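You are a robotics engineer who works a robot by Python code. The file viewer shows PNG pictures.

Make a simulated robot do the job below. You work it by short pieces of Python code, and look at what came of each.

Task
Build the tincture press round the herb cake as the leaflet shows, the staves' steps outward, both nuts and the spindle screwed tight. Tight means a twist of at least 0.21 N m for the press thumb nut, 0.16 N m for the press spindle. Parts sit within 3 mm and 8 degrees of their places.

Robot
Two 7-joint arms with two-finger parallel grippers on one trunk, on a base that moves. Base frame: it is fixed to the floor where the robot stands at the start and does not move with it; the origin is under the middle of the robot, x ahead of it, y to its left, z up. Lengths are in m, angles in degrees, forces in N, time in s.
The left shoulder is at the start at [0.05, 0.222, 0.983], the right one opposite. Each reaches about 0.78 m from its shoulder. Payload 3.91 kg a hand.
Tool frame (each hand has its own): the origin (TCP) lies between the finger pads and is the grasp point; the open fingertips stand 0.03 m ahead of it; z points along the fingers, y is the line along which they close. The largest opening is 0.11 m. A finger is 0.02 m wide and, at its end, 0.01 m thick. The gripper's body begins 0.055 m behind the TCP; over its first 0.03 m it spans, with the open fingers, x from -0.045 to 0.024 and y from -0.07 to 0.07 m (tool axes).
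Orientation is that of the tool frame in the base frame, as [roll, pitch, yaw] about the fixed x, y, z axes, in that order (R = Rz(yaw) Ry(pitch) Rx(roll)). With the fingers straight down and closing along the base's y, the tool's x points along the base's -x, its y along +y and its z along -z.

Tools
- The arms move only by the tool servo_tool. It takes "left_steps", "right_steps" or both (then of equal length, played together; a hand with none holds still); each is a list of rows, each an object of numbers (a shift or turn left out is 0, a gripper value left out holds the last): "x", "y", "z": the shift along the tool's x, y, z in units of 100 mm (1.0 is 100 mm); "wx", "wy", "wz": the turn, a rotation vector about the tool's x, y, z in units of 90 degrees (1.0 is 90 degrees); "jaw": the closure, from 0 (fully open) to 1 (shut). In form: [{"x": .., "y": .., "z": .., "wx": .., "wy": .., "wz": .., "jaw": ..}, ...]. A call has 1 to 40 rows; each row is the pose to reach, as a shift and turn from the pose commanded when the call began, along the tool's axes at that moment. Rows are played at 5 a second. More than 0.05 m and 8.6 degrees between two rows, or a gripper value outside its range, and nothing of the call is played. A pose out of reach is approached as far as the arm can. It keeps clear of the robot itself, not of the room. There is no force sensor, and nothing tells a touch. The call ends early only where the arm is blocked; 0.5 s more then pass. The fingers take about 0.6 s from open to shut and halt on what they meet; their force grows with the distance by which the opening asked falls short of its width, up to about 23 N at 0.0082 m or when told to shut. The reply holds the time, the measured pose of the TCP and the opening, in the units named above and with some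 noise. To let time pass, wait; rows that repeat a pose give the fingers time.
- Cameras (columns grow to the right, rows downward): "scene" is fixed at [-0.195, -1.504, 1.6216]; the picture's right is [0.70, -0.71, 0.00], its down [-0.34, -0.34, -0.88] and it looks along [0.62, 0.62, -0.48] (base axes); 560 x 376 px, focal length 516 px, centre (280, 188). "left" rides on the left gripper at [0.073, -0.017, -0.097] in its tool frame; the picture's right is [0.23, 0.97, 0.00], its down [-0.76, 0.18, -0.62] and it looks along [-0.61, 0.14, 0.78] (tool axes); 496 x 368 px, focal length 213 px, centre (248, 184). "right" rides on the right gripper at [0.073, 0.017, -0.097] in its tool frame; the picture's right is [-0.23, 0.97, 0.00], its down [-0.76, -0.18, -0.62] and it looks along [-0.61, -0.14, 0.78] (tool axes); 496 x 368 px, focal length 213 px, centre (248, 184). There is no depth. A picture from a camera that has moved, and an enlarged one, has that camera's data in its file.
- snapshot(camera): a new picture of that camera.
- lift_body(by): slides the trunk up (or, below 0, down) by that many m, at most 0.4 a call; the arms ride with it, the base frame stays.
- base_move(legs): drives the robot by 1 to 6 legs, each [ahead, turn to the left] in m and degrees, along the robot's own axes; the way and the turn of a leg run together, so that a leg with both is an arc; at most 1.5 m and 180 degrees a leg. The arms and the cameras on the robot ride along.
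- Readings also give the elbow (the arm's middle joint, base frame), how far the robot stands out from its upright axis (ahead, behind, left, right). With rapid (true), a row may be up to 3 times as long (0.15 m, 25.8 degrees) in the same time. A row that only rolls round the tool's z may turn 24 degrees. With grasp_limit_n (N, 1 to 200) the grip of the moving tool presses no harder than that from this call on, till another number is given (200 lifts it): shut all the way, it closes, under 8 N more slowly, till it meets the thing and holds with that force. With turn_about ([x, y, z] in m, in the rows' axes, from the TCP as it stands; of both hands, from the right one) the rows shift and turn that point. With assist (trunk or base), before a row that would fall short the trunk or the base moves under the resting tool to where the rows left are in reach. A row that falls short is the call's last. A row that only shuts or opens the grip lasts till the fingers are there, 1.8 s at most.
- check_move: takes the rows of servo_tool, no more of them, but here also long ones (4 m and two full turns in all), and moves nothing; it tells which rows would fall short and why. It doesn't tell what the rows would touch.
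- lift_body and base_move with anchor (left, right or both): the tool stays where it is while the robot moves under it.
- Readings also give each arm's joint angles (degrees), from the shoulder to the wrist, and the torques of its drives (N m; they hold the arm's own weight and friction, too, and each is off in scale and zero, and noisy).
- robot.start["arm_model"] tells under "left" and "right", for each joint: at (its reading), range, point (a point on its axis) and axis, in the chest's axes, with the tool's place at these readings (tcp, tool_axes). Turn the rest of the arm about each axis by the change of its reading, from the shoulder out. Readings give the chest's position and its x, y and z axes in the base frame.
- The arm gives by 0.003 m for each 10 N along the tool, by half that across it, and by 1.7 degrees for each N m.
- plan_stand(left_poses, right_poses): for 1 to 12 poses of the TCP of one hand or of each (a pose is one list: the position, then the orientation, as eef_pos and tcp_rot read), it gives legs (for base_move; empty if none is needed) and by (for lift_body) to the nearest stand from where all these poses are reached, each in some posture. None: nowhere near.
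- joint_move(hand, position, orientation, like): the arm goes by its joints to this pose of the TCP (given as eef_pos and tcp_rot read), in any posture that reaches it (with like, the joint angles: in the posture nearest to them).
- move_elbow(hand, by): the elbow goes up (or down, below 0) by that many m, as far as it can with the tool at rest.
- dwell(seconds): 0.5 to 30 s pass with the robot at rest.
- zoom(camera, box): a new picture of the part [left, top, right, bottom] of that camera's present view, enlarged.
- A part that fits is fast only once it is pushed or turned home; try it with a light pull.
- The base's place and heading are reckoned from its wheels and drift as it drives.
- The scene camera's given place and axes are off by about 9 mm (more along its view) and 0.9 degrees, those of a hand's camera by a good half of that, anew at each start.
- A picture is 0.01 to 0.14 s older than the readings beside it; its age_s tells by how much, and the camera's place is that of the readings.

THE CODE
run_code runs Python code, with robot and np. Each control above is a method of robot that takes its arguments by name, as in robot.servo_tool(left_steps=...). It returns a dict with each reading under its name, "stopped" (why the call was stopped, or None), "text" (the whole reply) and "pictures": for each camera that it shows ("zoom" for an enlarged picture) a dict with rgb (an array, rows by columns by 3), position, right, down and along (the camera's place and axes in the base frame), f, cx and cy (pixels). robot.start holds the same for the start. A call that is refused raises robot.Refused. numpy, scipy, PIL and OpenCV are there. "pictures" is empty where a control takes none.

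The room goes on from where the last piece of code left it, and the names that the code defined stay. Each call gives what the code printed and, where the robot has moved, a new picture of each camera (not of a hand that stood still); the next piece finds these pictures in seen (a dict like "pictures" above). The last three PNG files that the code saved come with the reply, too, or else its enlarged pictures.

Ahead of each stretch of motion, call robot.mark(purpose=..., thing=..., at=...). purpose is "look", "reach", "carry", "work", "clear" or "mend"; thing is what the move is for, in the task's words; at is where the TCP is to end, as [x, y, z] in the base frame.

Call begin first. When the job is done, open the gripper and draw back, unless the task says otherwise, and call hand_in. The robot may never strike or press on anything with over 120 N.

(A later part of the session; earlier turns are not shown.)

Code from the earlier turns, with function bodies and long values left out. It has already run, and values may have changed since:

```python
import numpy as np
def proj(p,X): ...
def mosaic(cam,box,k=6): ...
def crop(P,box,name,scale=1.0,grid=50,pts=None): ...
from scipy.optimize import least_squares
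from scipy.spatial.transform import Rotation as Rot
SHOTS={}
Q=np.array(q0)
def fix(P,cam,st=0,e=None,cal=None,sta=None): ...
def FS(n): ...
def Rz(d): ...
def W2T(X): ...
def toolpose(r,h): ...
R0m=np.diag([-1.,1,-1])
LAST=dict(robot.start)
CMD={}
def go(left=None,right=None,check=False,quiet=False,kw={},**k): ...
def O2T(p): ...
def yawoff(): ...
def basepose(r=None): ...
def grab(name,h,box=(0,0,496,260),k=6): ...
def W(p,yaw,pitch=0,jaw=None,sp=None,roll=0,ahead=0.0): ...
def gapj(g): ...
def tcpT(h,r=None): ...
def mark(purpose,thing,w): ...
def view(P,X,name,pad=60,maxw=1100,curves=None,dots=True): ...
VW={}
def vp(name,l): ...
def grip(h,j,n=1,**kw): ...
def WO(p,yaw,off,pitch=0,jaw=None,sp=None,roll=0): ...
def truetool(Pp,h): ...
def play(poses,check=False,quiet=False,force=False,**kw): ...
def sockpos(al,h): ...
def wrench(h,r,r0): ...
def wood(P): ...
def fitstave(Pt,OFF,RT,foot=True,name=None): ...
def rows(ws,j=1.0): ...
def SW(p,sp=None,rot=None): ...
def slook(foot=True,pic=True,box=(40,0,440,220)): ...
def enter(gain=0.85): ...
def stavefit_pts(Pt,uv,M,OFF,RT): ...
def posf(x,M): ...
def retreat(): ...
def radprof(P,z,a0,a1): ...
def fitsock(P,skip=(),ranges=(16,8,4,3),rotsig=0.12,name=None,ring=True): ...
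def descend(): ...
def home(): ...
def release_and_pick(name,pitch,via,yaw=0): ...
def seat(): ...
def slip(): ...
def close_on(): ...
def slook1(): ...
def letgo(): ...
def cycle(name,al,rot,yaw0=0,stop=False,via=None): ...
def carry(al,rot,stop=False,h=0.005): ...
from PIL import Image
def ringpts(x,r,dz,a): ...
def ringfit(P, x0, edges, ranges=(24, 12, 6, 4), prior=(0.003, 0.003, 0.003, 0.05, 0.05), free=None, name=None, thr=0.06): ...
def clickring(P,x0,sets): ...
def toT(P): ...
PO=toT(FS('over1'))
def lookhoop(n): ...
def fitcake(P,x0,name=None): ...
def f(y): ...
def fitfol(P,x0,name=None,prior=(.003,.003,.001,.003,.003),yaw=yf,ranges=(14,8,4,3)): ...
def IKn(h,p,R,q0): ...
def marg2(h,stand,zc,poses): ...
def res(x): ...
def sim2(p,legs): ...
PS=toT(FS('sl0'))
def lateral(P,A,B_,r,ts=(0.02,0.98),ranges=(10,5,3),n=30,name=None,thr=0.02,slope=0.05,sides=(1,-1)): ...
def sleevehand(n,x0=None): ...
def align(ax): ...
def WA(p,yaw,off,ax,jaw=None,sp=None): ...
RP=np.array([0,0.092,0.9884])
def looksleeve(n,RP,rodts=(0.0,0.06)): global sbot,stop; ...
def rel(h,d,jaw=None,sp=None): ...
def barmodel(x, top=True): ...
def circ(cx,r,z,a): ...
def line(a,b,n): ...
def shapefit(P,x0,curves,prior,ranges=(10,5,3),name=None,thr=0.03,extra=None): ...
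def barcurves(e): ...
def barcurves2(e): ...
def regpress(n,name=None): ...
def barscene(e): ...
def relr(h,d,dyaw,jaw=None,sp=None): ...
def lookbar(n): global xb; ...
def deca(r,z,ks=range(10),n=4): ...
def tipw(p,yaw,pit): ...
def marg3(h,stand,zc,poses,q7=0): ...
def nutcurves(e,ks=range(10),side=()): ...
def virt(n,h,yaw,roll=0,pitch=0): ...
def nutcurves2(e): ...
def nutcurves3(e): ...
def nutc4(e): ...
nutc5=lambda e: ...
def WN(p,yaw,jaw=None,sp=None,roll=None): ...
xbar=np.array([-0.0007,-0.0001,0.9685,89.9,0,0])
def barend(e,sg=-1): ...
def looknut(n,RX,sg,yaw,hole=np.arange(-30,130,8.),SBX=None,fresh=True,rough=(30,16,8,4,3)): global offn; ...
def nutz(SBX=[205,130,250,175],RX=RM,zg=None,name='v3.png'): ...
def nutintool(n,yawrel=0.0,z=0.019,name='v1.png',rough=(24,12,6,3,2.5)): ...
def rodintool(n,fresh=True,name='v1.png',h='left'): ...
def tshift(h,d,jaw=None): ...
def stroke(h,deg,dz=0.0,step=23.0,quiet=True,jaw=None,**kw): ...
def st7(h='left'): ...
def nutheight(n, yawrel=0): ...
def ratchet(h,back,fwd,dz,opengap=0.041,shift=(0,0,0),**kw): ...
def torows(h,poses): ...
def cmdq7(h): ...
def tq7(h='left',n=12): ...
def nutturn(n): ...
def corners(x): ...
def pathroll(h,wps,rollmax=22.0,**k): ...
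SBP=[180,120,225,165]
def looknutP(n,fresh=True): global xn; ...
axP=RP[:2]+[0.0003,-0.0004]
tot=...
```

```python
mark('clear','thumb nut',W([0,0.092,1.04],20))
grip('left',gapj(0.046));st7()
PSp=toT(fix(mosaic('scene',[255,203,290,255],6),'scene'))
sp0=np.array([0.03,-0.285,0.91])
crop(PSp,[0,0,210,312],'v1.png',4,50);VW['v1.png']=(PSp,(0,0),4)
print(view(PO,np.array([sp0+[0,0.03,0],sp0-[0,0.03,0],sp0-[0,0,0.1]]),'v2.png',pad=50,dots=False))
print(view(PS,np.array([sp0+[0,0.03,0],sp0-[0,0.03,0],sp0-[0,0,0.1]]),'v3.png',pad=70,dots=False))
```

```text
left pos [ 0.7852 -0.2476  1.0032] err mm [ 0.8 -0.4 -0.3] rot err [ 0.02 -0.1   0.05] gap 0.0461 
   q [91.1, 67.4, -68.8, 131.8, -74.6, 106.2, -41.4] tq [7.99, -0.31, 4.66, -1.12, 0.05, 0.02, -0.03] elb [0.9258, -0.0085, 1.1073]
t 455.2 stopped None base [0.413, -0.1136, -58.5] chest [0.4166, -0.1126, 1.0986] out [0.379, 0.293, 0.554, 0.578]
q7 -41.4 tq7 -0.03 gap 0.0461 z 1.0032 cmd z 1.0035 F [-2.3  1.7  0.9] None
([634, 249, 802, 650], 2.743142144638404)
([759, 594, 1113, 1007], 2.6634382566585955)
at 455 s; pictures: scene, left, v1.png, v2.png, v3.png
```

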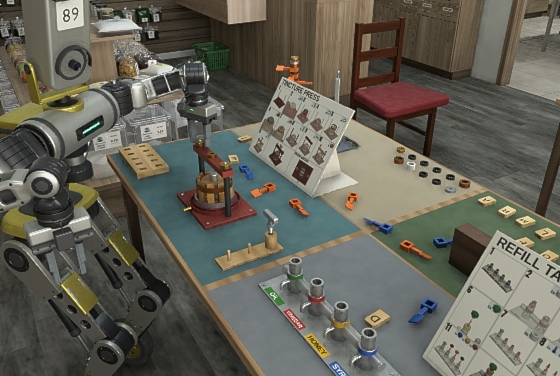

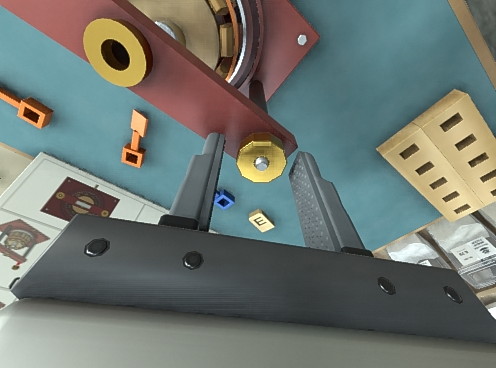

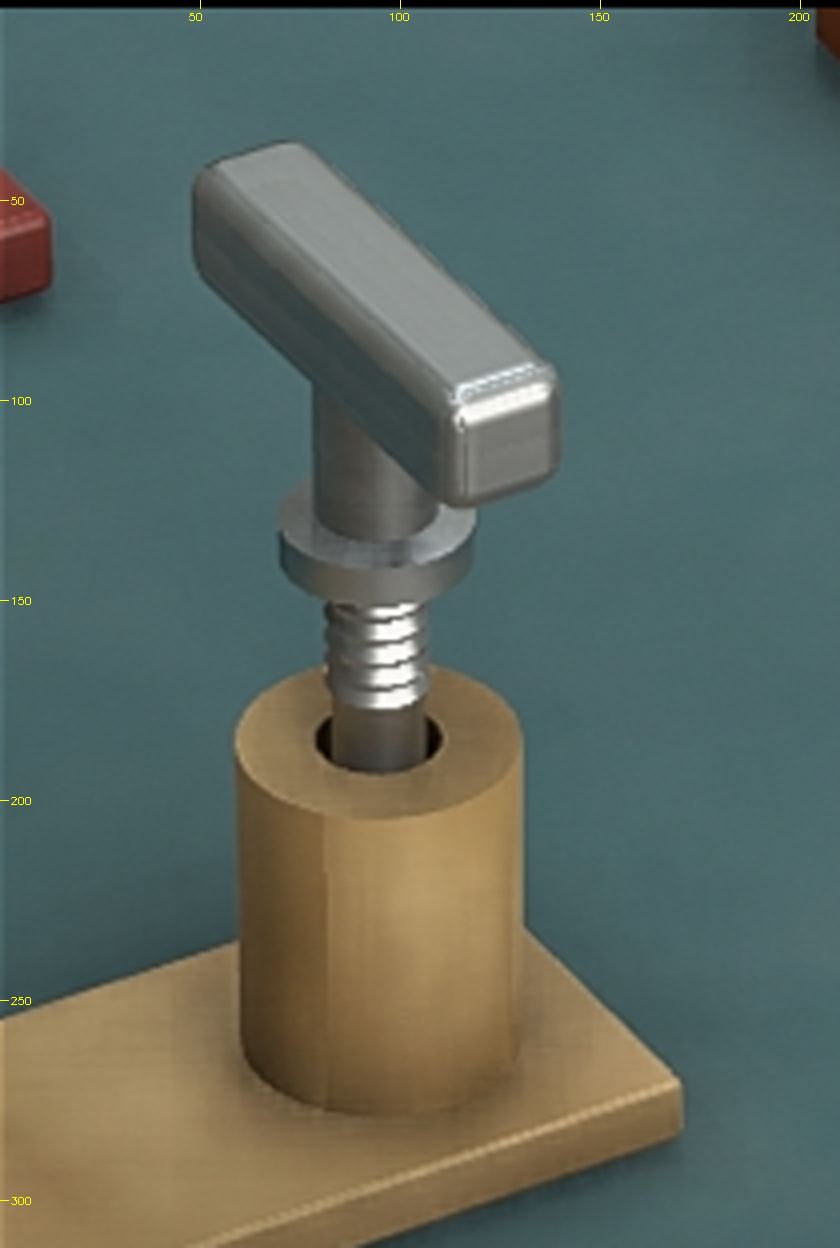

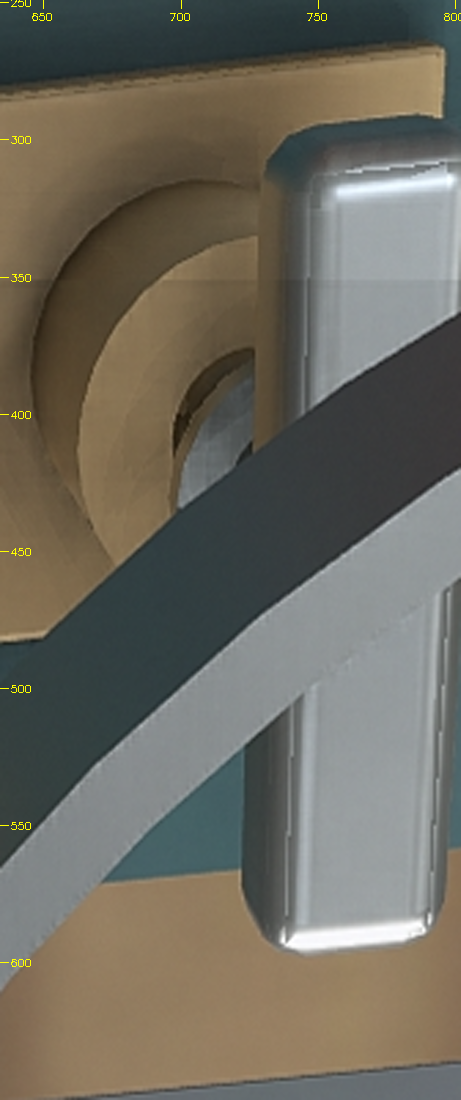

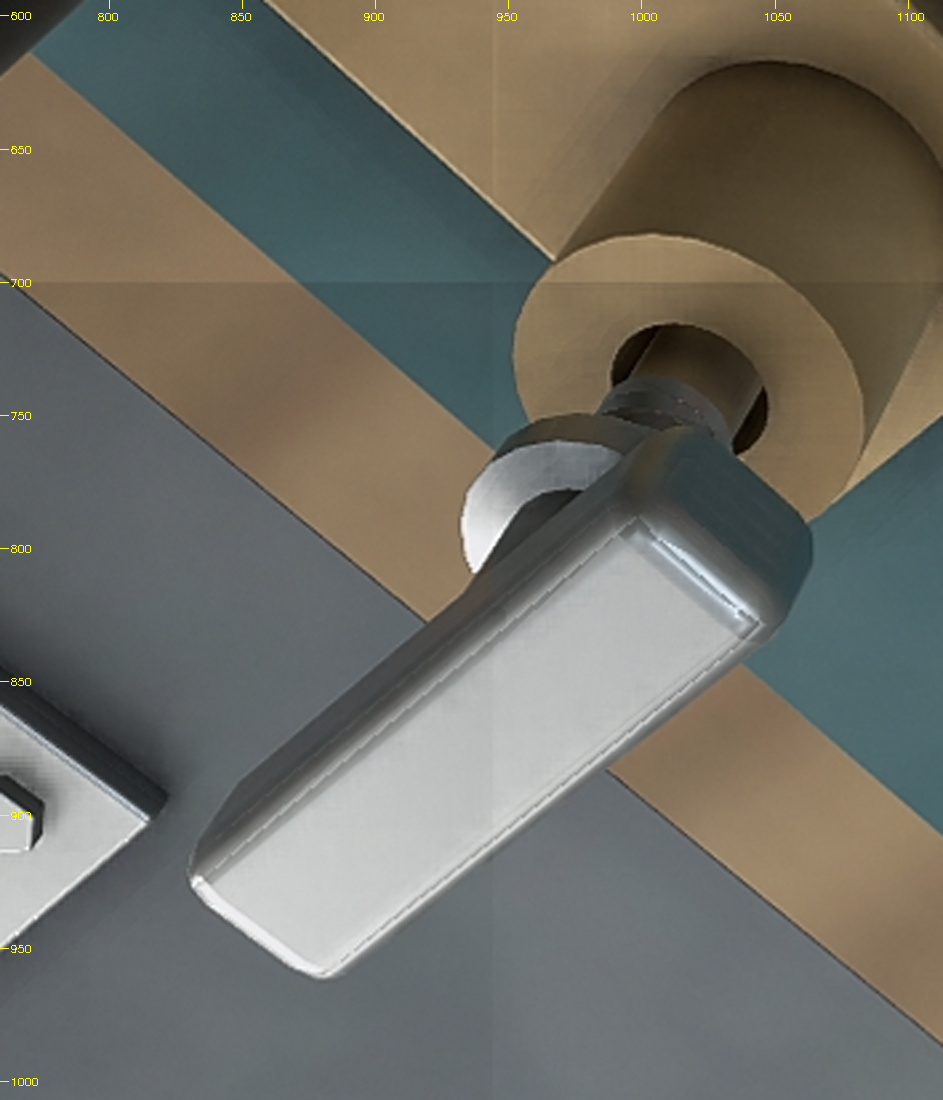

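```python
def tri2(obs):
    f=lambda X:np.concatenate([(proj(P,X)-np.array(uv))/P['f']*np.linalg.norm(X-P['position'])*1e3 for P,uv in obs]);s=least_squares(f,[0.03,-0.285,0.9],x_scale=1e-3);return s.x,np.abs(s.fun).max()
a=vp('v3.png',[(630,535),(750,632),(207,885),(320,968),(688,388),(690,390)]);b=vp('v1.png',[(215,168),(292,145),(458,388),(535,362),(379,740)])
C=[]
for i in range(5):
    X,e_=tri2([(PS,a[i]),(PSp,b[i])]);C.append(X);print(np.round(X,4),round(e_,2))
C=np.array(C);htop=C[:4].mean(0);hd=C[:2].mean(0)-C[2:4].mean(0);print(htop,np.linalg.norm(hd),np.degrees(np.arctan2(hd[1],hd[0])),np.degrees(hd[2]/np.linalg.norm(hd)))
def zat(px,xy):
    u,v=vp('v1.png',[px])[0];return least_squares(lambda z:[proj(PSp,np.r_[xy,z[0]])[1]-v],[0.87],x_scale=1e-3).x[0]
fr=(PSp['position'][:2]-C[4][:2]);fr/=np.linalg.norm(fr)
sc=np.linalg.norm(PSp['position']-C[4])/PSp['f']/4
print('mm/px',sc*1e3,'collar dia',196*sc,'neck',124*sc,'thread',106*sc,'shaft',92*sc,'holder hole',126*sc,'handle w',(561-441)*sc)
for nm,px,r in(('collar top',(377,567),0.011),('collar bot',(377,603),0.011),('thread bot',(378,708),0.0057),('holder top',(379,819),0.0155),('holder base',(380,1114),0.0155)): print(nm,zat(px,C[4][:2]+fr*r))
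print('handle bottom',zat((500,500),C[2:4].mean(0)[:2]+[0,-0.002]))
bp=basepose();zc=LAST['chest position'][2]
for pit in(0,3,5,8):
    print(pit,marg3('left',bp,zc,[(np.r_[htop[:2],htop[2]-0.016],270,pit,0),(np.r_[htop[:2],htop[2]+0.035],270,pit,0),([0,0,1.085],230,pit,0),([0,0,1.0],230,pit,0)]),'|',marg3('left',bp,zc,[(np.r_[htop[:2],htop[2]-0.016],90,-pit,0)]))
```

```text
[ 0.0295 -0.2583  0.91  ] 0.37
[ 0.0402 -0.2577  0.9098] 0.21
[ 0.0296 -0.3116  0.91  ] 0.63
[ 0.04   -0.3111  0.9101] 0.12
[ 0.0346 -0.2847  0.8478] 0.58
[ 0.0348 -0.2847  0.91  ] 0.05329909298111028 89.8708426942615 -0.17851420831880868
mm/px 0.11183117540890933 collar dia 0.021918910380146227 neck 0.013867065750704757 thread 0.011854104593344388 shaft 0.010288468137619659 holder hole 0.014090728101522575 handle w 0.01341974104906912
collar top 0.8781100144798132
collar bot 0.8734220966725029
thread bot 0.8561422435972369
holder top 0.8480095494402511
holder base 0.80836514216371
handle bottom 0.8954929182583073
0 4:-99(156) 4:-99(156) 6:17(155) 6:24(161) | 4:-99(-23)
3 2:11(166) 4:-99(159) 6:18(155) 6:25(160) | 2:11(-13)
5 2:16(171) 2:14(169) 6:19(155) 6:26(159) | 2:16(-8)
8 2:21(175) 2:20(174) 6:19(155) 6:27(158) | 2:21(-4)
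at 455 s; pictures: none, as the robot has not moved
```

```python
ycur=Rot.from_matrix(Rz(-yawoff())@CMD['left'][1]@R0m.T).as_euler('xyz',degrees=True)[2];print(ycur)
pS=-7;gS=np.r_[htop[:2],0.890]
wl=[W(np.r_[axP,1.035],ycur+3,sp=0.02),W([0.004,0.07,1.052],ycur+12),W([0.022,-0.12,1.045],72,-3,jaw=gapj(0.036)),W([0.033,-0.265,0.962],88,pS,ahead=0.03),W(np.r_[htop[:2],0.928],90,pS,ahead=0.03,sp=0.018)]
print(go(left=wl+[W(gS,90,pS,ahead=0.03)],check=True))
mark('reach','press spindle',W(gS,90,pS,ahead=0.03))
go(left=wl)
P=grab('sp1','left',(190,40,330,220));PL=toT(FS('sp1'))
def handlec(e): return [line([-0.023,0.0052+e[0],0],[0.023,0.0052+e[0],0],12),line([-0.023,-0.0052-e[0],0],[0.023,-0.0052-e[0],0],12),line([0.0267+e[1],-0.004,0],[0.0267+e[1],0.004,0],5),line([-0.0267-e[1],-0.004,0],[-0.0267-e[1],0.004,0],5)]
view(PL,np.vstack([barmodel([*htop,89.87,0,0])(c) for c in handlec([0,0])]),'v1.png',pad=120)
p,R=toolpose(LAST,'left');print(O2T(p+R[:,2]*0.03))
```

```text
25.0
every row is in reach
left pos [ 0.7454 -0.6181  0.9567] err mm [ 0.5  1.3 -1.1] rot err [ 0.27 -0.16  0.06] gap 0.0365 
   q [94.6, -3.0, -88.5, 33.6, -87.9, 87.9, -6.2] tq [16.01, 1.09, 3.34, 0.21, -0.01, -0.23, 0.07] elb [0.7558, -0.3094, 1.119]
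t 458.5 stopped None base [0.413, -0.1135, -58.5] chest [0.4148, -0.1123, 1.0976] out [0.684, 0.293, 0.293, 0.578]
[ 0.0351 -0.2832  0.9269]
at 458 s; pictures: scene, left, v1.png
```

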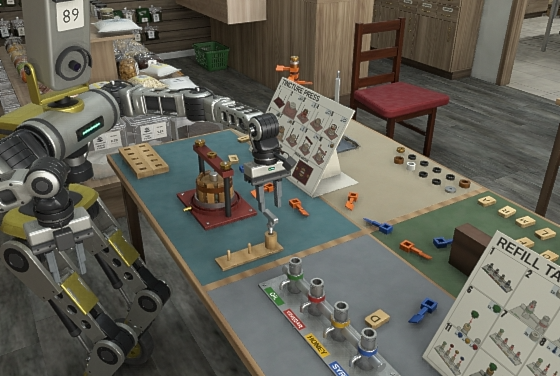

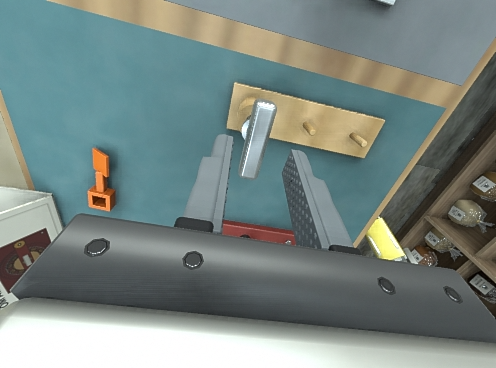

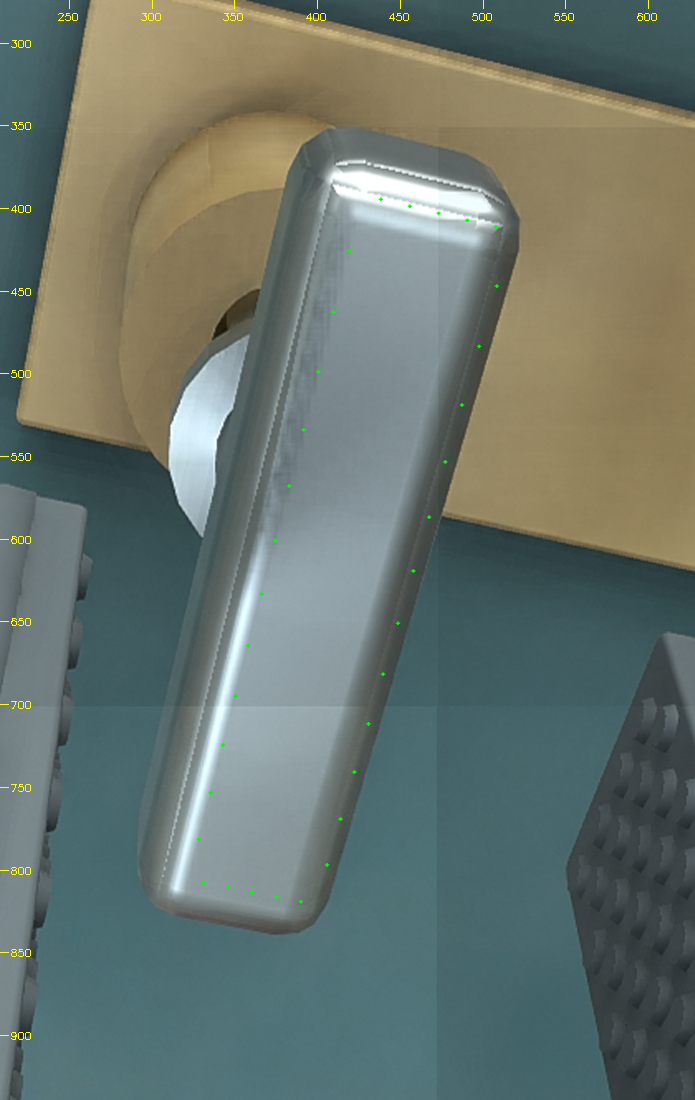

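```python
g=gS+[0.0009,-0.0024,0.0005]
go(left=[W(g+[0,0,0.012],90,pS,ahead=0.03,sp=0.015,jaw=gapj(0.03)),W(g,90,pS,ahead=0.03,sp=0.007,jaw=gapj(0.026))])
p,R=toolpose(LAST,'left');tp_=O2T(p+R[:,2]*0.03);print(tp_);r0=LAST
grab('sp2','left',(200,90,330,240))
grip('left',1.0,grasp_limit_n=200);assert 0.011<LAST['left_finger_gap']<0.016
grab('sp3','left',(200,90,330,240));tpg=toolpose(LAST,'left')
mark('carry','press spindle',W([0,0,1.03],230))
go(left=[W(g+[0,0,0.015],90,pS,ahead=0.03,sp=0.009),W(g+[0,0,0.056],90,pS,ahead=0.03,sp=0.016)]);print(wrench('left',LAST,r0))
grab('sp4','left',(200,90,330,240))
Image.fromarray(np.hstack([SHOTS[n]['rgb'][::2,::2] for n in('sp2','sp3','sp4')])).save('v2.png')
PSp2=toT(fix(mosaic('scene',[250,185,295,255],6),'scene'));crop(PSp2,[0,0,270,420],'v1.png',3,50);VW['v1.png']=(PSp2,(0,0),3)
```

```text
left pos [ 0.7461 -0.6223  0.9191] err mm [ 0.8 -0.4 -1.2] rot err [-0.08  0.12  0.14] gap 0.0255 
   q [90.9, -3.8, -89.4, 32.0, -88.9, 84.1, -7.3] tq [16.16, -0.1, 3.24, -0.02, 0.0, -0.2, -0.01] elb [0.754, -0.3123, 1.1052]
t 459.7 stopped None base [0.413, -0.1135, -58.5] chest [0.4148, -0.1123, 1.0976] out [0.688, 0.293, 0.293, 0.578]
[ 0.0365 -0.2874  0.8893]
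left pos [ 0.7459 -0.6224  0.9192] err mm [ 0.6 -0.5 -1.1] rot err [-0.08  0.12  0.14] gap 0.0156 
   q [90.9, -3.8, -89.4, 32.0, -88.9, 84.1, -7.3] tq [16.2, 0.3, 3.19, 0.04, 0.02, -0.11, 0.0] elb [0.754, -0.3123, 1.1052]
t 460.3 stopped None base [0.413, -0.1135, -58.5] chest [0.4148, -0.1123, 1.0976] out [0.688, 0.293, 0.293, 0.578]
left pos [ 0.7467 -0.6213  0.9746] err mm [ 1.4  0.6 -1.7] rot err [ 0.1  -0.02  0.05] gap 0.0156 
   q [96.4, -5.3, -87.9, 28.7, -87.2, 89.7, -8.7] tq [17.27, 1.07, 3.29, 0.23, 0.06, -0.1, 0.06] elb [0.7416, -0.3125, 1.1303]
t 461.8 stopped None base [0.413, -0.1135, -58.4] chest [0.4148, -0.1125, 1.0976] out [0.688, 0.293, 0.293, 0.578]
[0.6 1.4 2.2]
at 462 s; pictures: scene, left, v2.png, v1.png
```

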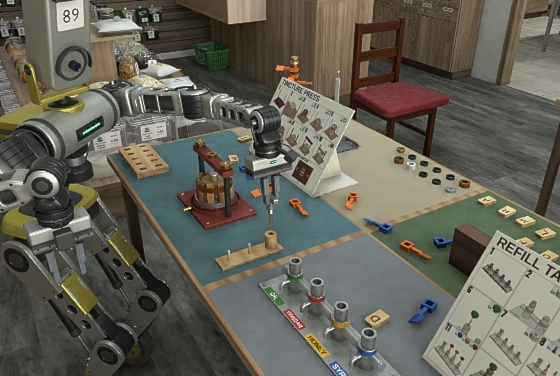

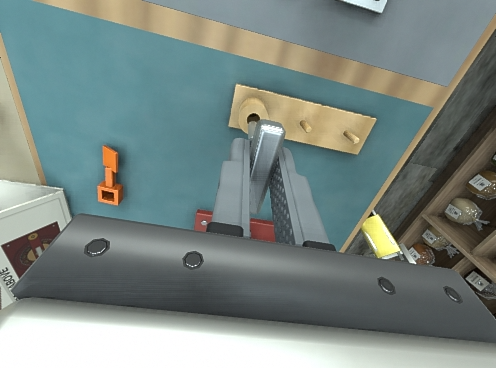

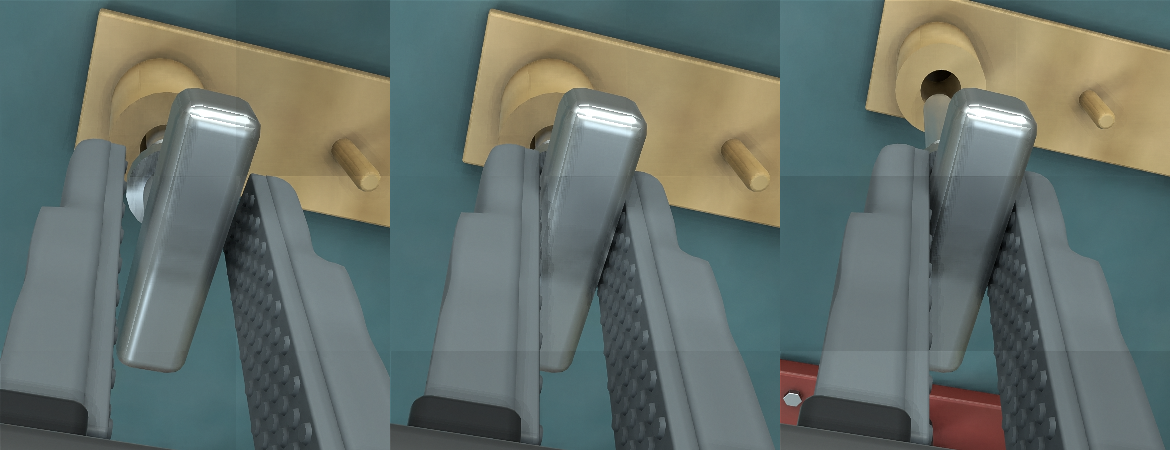

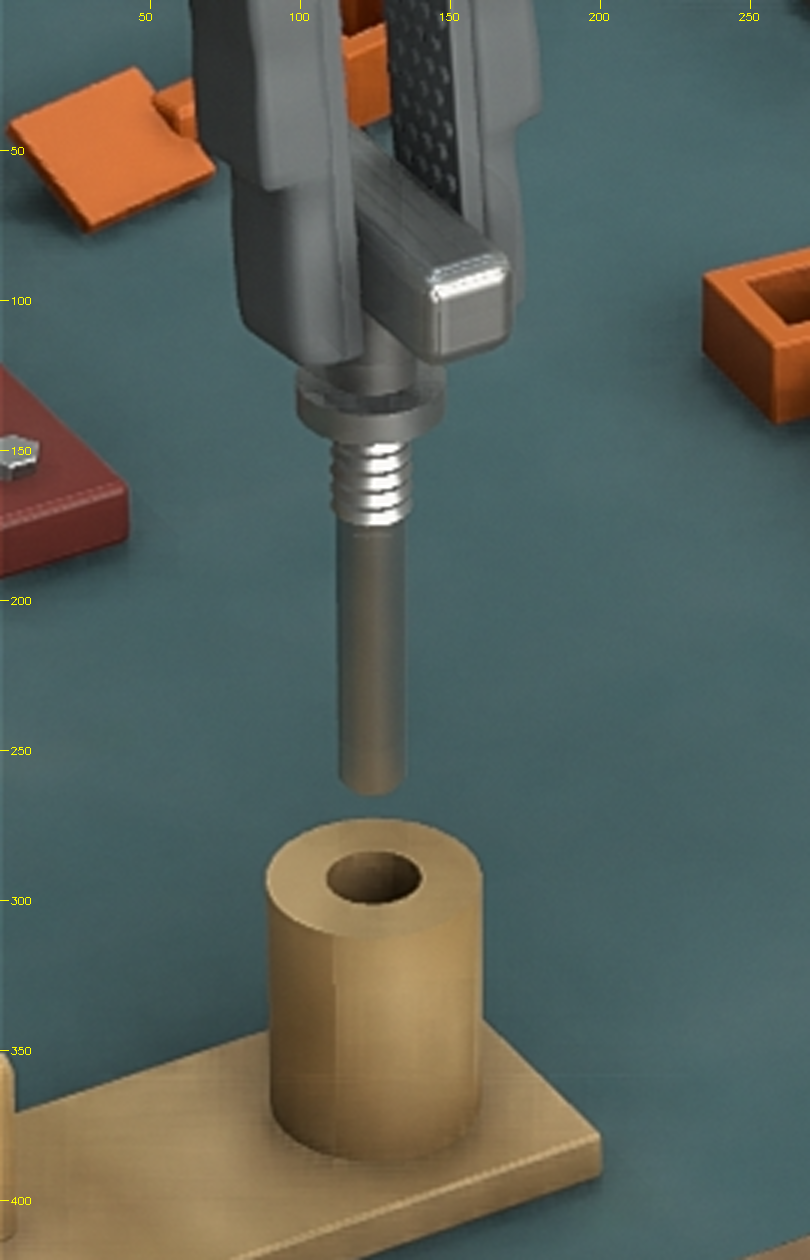

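```python
PSp=PSp2;ztip=zat((373,795),C[4][:2]+fr*0.0045);print('tip z now',ztip,'collar bot',zat((370,443),C[4][:2]+fr*0.011))
p,R=toolpose(LAST,'left');RT=Rz(-yawoff())@R;pT=O2T(p)
offs=RT.T@(np.array([0.0361+0.0005,-0.2847+0.0012,ztip])-pT);sdir=RT.T@np.array([0,0,-1.]);print(offs,sdir)
Pv,Rv=virt('sp4','left',90,0,pS)
xt=ringfit(Pv,np.r_[Rv@offs,0,0],[(0.0048,0,np.arange(-100,-20,5.))],ranges=(12,6,3),prior=(.003,.003,.00003,.001,.001),free=[[1e-5,1e-6]],name='v2.png',thr=0.02)
print(Rv@offs,Rv.T@xt[:3])
```

```text
tip z now 0.8659031883387969 collar bot 0.9302173288137252
[-0.0122  0.0003  0.108 ] [-0.1201  0.      0.9928]
n 16 inl 16 med 0.13 x mm [  -0.01    0.18 -108.7 ] tilt [-0. -0.] dr,dz [0. 0.]
[-0.0003 -0.0011 -0.1087] [-0.0134  0.      0.1079]
at 462 s; pictures: v2.png
```

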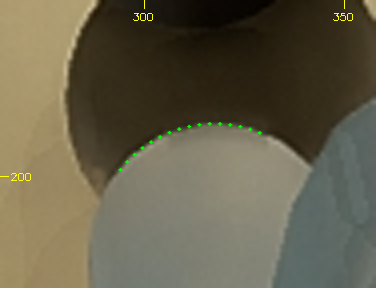

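```python
offs=np.array([-0.0130,0.0001,0.108]);yS=228;BO=np.array([0.0003,0.0003,0.979])
def WS(p,yaw,jaw=None,sp=None,pitch=None): return WO(p,yaw,offs,pitch=pS if pitch is None else pitch,jaw=jaw,sp=sp)
wl=[WS([0.038,-0.25,0.915],112),WS([0.036,-0.13,1.005],165),WS([0.006,-0.015,1.012],yS-8),WS(BO+[0,0,0.02],yS,sp=0.016),WS(BO+[0,0,0.011],yS,sp=0.006)]
print(go(left=wl+[WS(BO-[0,0,0.055],yS)],check=True))
go(left=wl)
P=grab('sp5','left',(120,0,400,235));PL=toT(FS('sp5'))
view(PL,np.vstack([barmodel(xbar)(c) for c in barend(0,1)]),'v1.png',pad=100)
SBC=[190,105,240,170]
S=mosaic('scene',SBC,6);Image.fromarray(S['rgb']).resize((750,975),Image.BICUBIC).save('v3.png')
```

```text
every row is in reach
left pos [ 0.7677 -0.3353  1.0964] err mm [ 1.5  1.5 -2.4] rot err [ 0.12 -0.16  0.05] gap 0.0156 
   q [135.3, 40.8, -109.4, 106.7, -57.8, 98.8, 155.6] tq [10.2, -1.29, 5.35, -2.94, -0.07, 0.14, 0.0] elb [0.8735, -0.0891, 1.2604]
t 466.3 stopped None base [0.413, -0.1135, -58.4] chest [0.4151, -0.1122, 1.0981] out [0.433, 0.293, 0.47, 0.578]
at 466 s; pictures: scene, left, v1.png, v3.png
```

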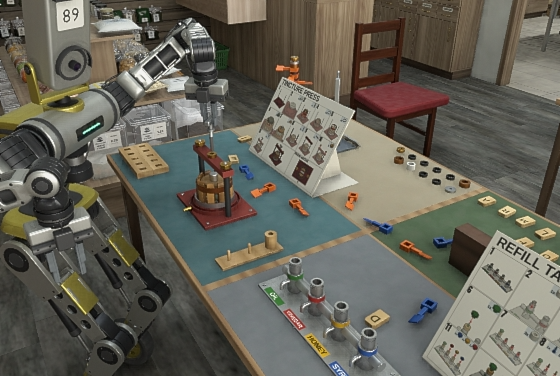

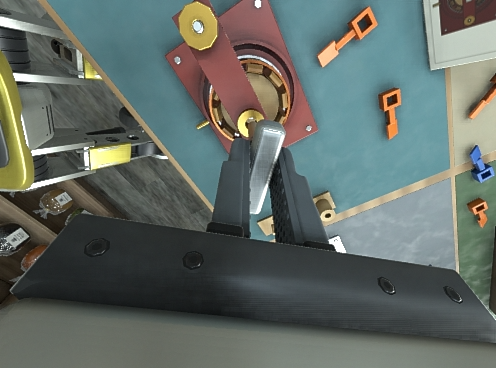

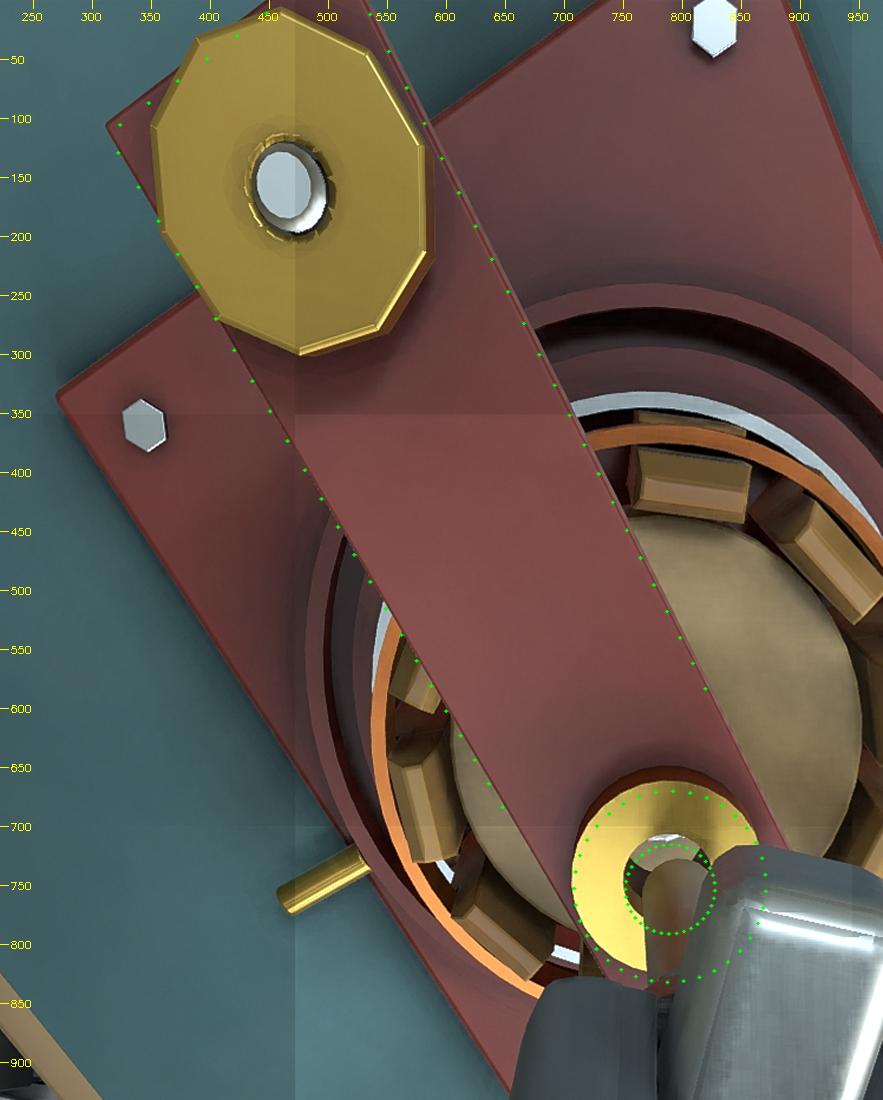

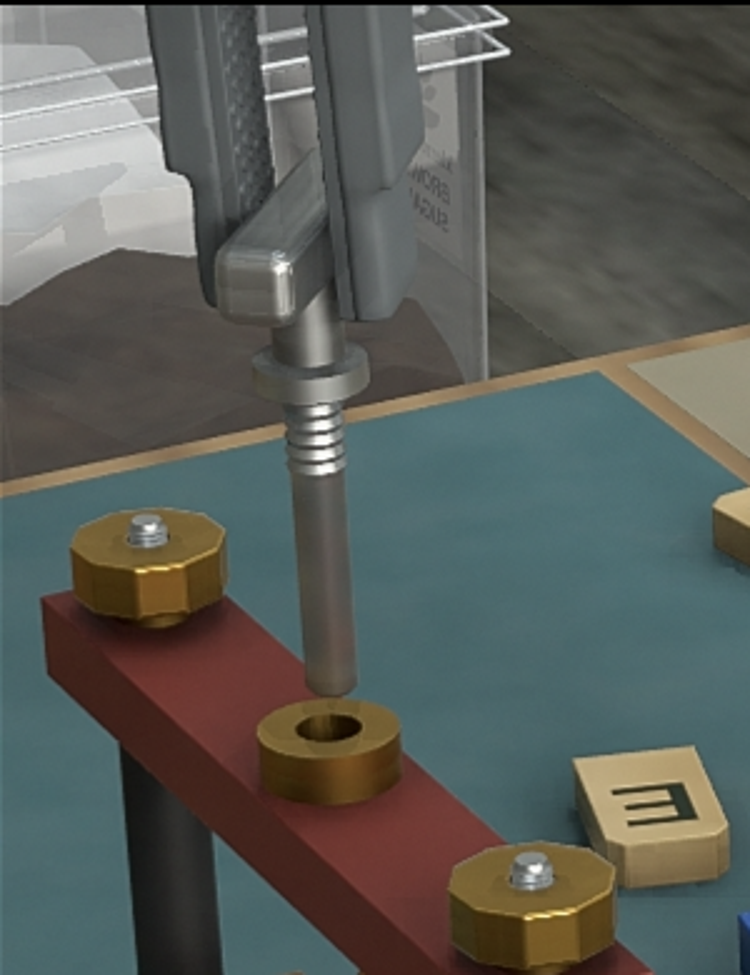

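```python
def lookspin(n,fresh=True):
    if fresh: grab(n,'left',(120,0,400,235))
    Pw=FS(n);PL=toT(Pw)
    xb_=ringfit(PL,np.array([-0.0007,-0.0001,0.979,0,0]),[(0.0139,0,np.arange(0,200,6.)),(0.0065,0,np.arange(20,190,8.))],ranges=(14,8,4,3),prior=(.003,.003,.0002,.001,.001),name='v1.png')
    p,R=truetool(Pw,'left');tip=W2T(p+R@offs);ax=Rz(-Q[3])@R@sdir
    Pv,Rv=virt(n,'left',90,0,pS)
    xt=ringfit(Pv,np.r_[Rv@offs,0,0],[(0.0049,0,np.arange(-100,10,5.))],ranges=(8,5,3),prior=(.003,.003,.00003,.001,.001),free=[[1e-5,1e-6]],thr=0.02,name='v2.png')
    tip2=W2T(p+R@Rv.T@xt[:3]);d=tip2-xb_[:3];print('tip-boss',np.round((tip-xb_[:3])*1e3,2),np.round(d*1e3,2),'axis',np.round(ax,3))
    PSc=toT(fix(mosaic('scene',SBC,6),'scene'))
    xs=ringfit(PSc,np.array([-0.0007,-0.0001,0.979,0,0]),[(0.0065,0,np.arange(0,360,15.))],ranges=(4,3),prior=(.001,.001,.0005,.001,.001),thr=0.02)
    q=xs[:3]+d;n3,a,b=lateral(PSc,q,q+[0,0,0.045],0.0051,ts=(0.12,0.95),ranges=(4,3),n=20,name='v3.png')
    print('scene lateral',round((n3@d+a)*1e3,2),'hand',round(n3@d*1e3,2),'lean deg',round(np.degrees((b-a)/0.045),2),np.round(n3,2))
    return d,xb_[:3]
d,bossf=lookspin('sp5',False)
```

```text
n 56 inl 56 med 0.12 x mm [ -0.27   1.32 979.01] tilt [-0.  0.] dr,dz [ 0.02  0.02  0.01 -0.02]
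n 22 inl 21 med 0.25 x mm [   0.01    0.41 -108.78] tilt [-0. -0.] dr,dz [0. 0.]
tip-boss [1.73 0.32 8.7 ] [ 1.2 -0.1  8.7] axis [ 0.003  0.003 -1.   ]
n 24 inl 24 med 0.16 x mm [ -1.1   -0.35 978.76] tilt [-0.  0.] dr,dz [-0.21 -0.01]
  lat n 40 inl 40 shift mm [ 0.01  0.05 -0.08] normal [-0.93  0.38  0.  ]
scene lateral -1.14 hand -1.15 lean deg 0.04 [-0.93  0.38  0.  ]
at 466 s; pictures: v1.png, v2.png, v3.png
```

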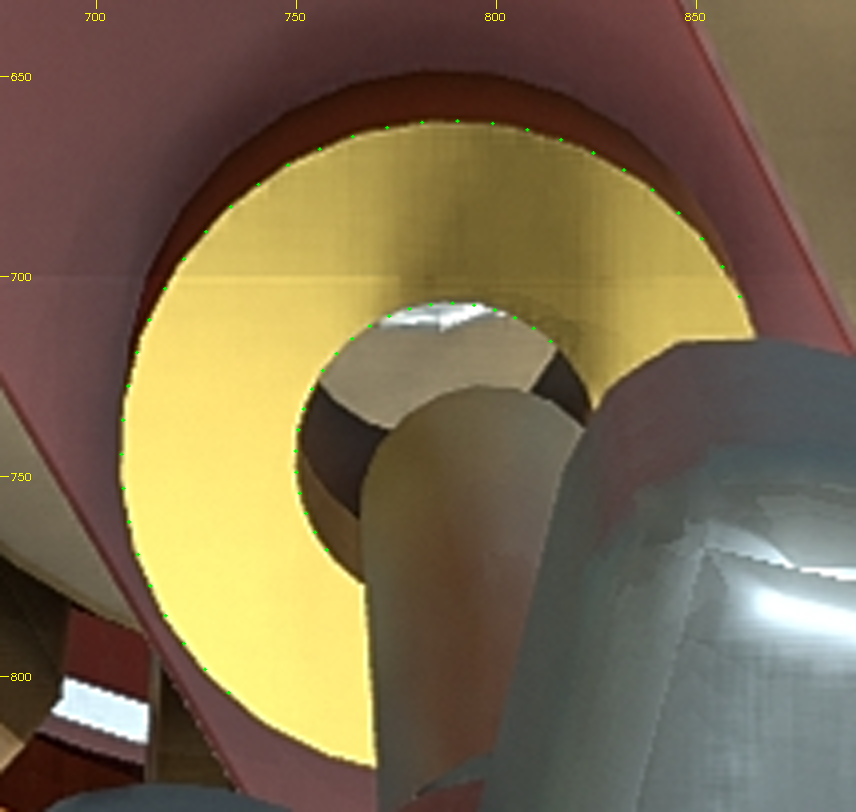

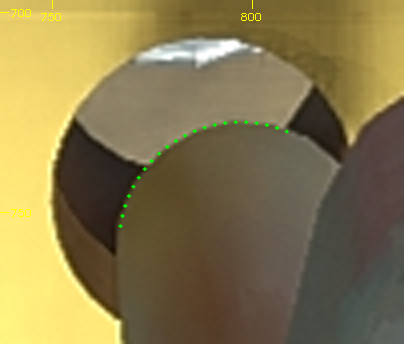

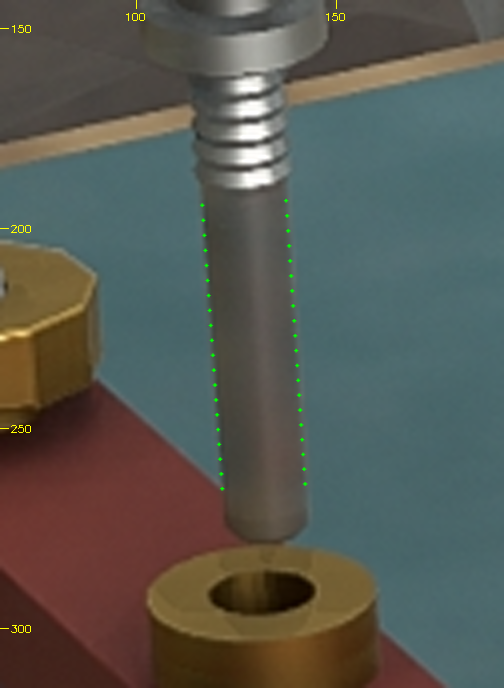

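```python
r0=LAST;z0=tcpT('left')[2]
go(left=[rel('left',[-0.0010,0.0001,-0.005],sp=0.003),rel('left',[-0.0010,0.0001,-0.016],sp=0.004)],quiet=True)
F=wrench('left',LAST,r0);dz=tcpT('left')[2]-z0;print(F,dz)
if dz<-0.0135 and np.abs(F).max()<6:
    go(left=[rel('left',[0,0,-0.032],sp=0.012),rel('left',[0,0,-0.040],sp=0.005)])
    print(wrench('left',LAST,r0),tcpT('left')[2]-z0)
S=mosaic('scene',[190,120,240,195],6);Image.fromarray(S['rgb']).resize((750,1125),Image.BICUBIC).save('v3.png')
```

```text
[-0.2 -1.4 -0.1] -0.014599999999999946
left pos [ 0.7668 -0.3363  1.0415] err mm [ 1.6  0.2 -1.3] rot err [ 0.06 -0.08 -0.05] gap 0.0156 
   q [131.1, 41.8, -113.1, 112.5, -62.8, 91.6, 158.3] tq [10.5, -2.17, 5.37, -3.29, -0.23, -0.1, 0.03] elb [0.884, -0.0983, 1.2476]
t 469.3 stopped None base [0.413, -0.1135, -58.4] chest [0.4151, -0.1121, 1.0979] out [0.434, 0.293, 0.475, 0.578]
[-0.1 -1.9  0.1] -0.05489999999999995
at 469 s; pictures: scene, left, v3.png
```

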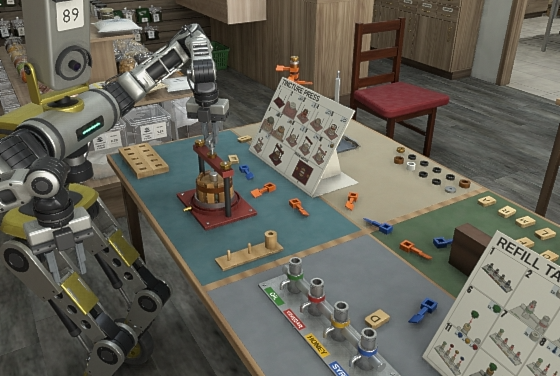

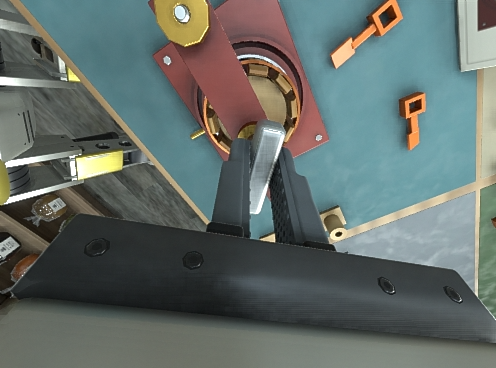

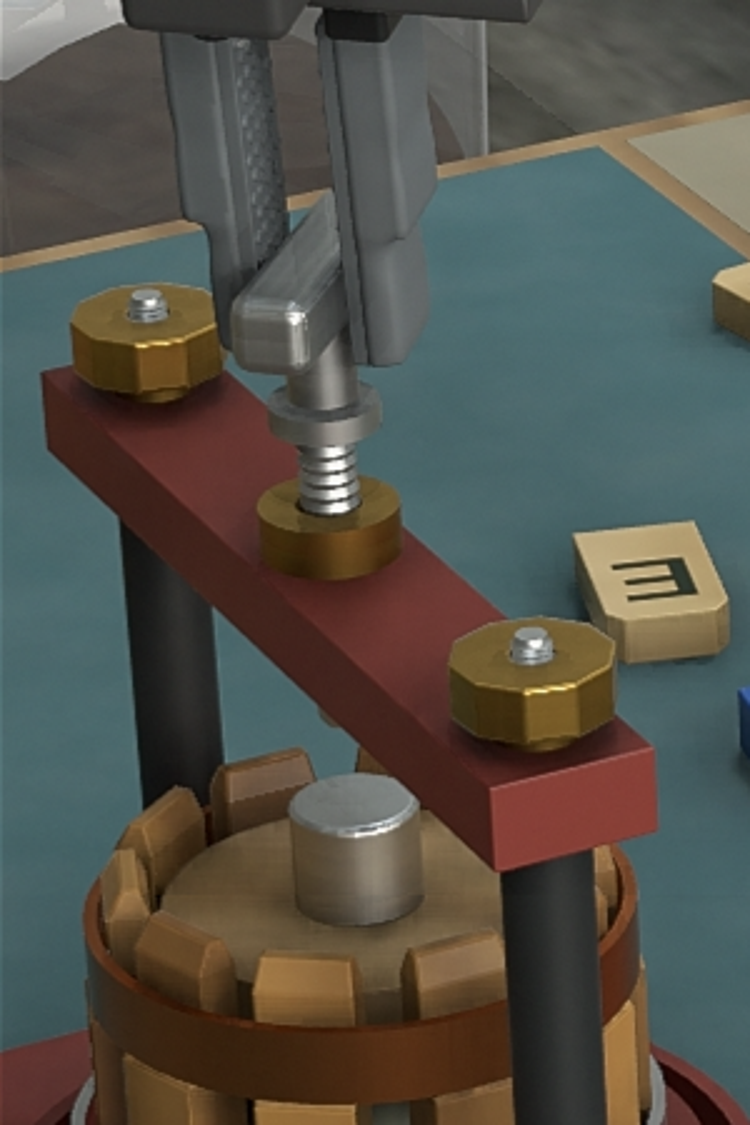

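```python
for k in range(3):
    z1=tcpT('left')[2];st_=0.0075 if k==0 else 0.004
    go(left=[rel('left',[-0.0003,0,-st_],sp=0.0035)],quiet=True)
    F=wrench('left',LAST,r0);dz=tcpT('left')[2]-z1;print(F,dz,tcpT('left')[2],O2T(CMD['left'][0])[2])
    if dz>-st_+0.0016: break
S=mosaic('scene',[190,120,240,195],6);Image.fromarray(S['rgb']).resize((750,1125),Image.BICUBIC).save('v3.png')
```

```text
[-0.4 -4.4 -5.8] -0.0048000000000001375 1.0367000000000002 1.0352792858415303
at 470 s; pictures: scene, left, v3.png
```

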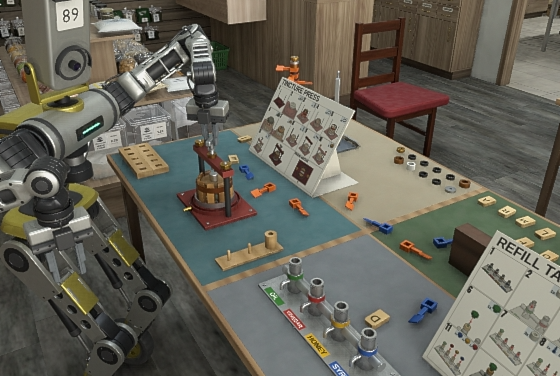

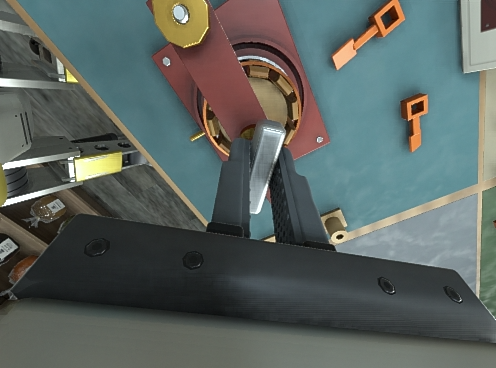

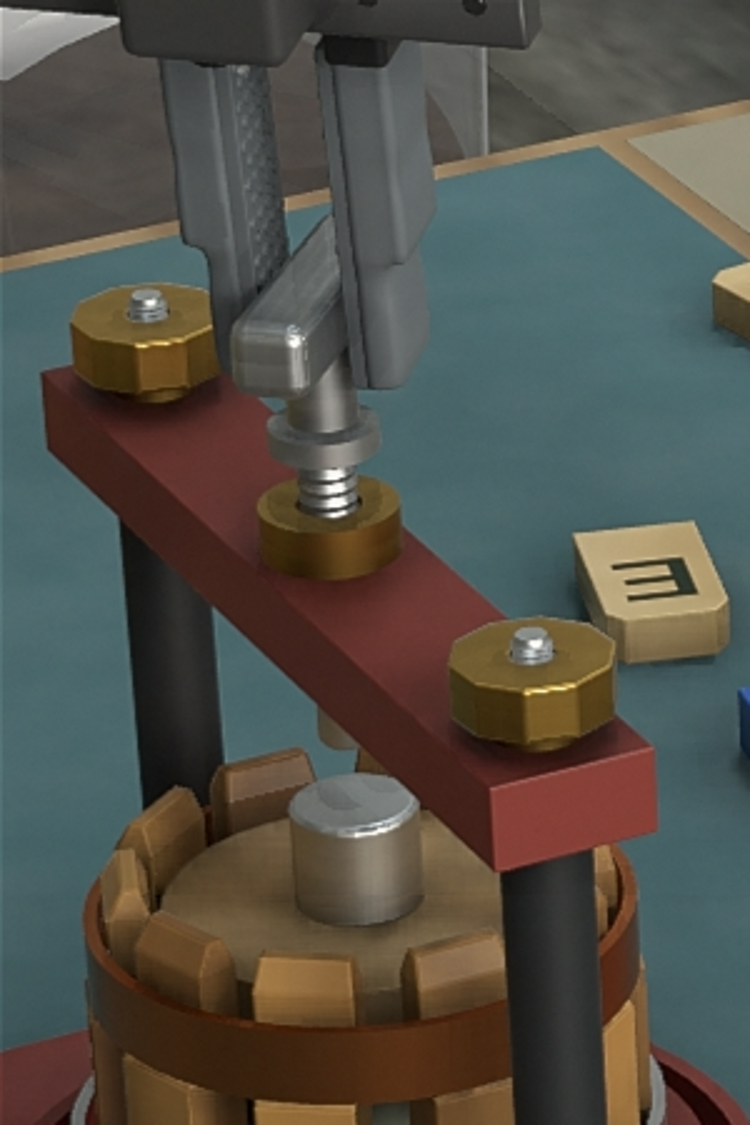

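```python
mark('work','press spindle',W([0,0,1.025],yS))
w=rel('left',[0,0,0.0028])
play({'left':[(w[0],w[1],gapj(0.026))]},quiet=True)
axS=np.array([-0.0012,0.0008])
go(left=[W(np.r_[axS,1.0385],yS,jaw=gapj(0.026))],w=3.0)
grab('sp6','left',(200,90,330,240));Pv,Rv=virt('sp6','left',0)
zt_=1.0276-tcpT('left')[2]
view(Pv,np.vstack([barmodel([0,0,zt_,0,0,0])(c) for c in handlec([0,0])]),'v1.png',pad=100)
print(tcpT('left'))
S=mosaic('scene',[190,120,240,195],6);Image.fromarray(S['rgb']).resize((750,1125),Image.BICUBIC).save('v3.png')
```

```text
left pos [ 0.7675 -0.3359  1.0388] err mm [2.4 0.  0.3] rot err [0.22 0.04 0.15] gap 0.0258 
   q [129.8, 46.8, -111.7, 114.2, -62.4, 87.6, 156.7] tq [9.27, -2.28, 5.13, -2.17, 0.07, 0.01, -0.01] elb [0.8958, -0.0779, 1.2327]
t 472.3 stopped None base [0.413, -0.1135, -58.5] chest [0.4157, -0.1141, 1.0978] out [0.432, 0.293, 0.494, 0.578]
[0.0012 0.0013 1.0388]
at 472 s; pictures: scene, left, v1.png, v3.png
```

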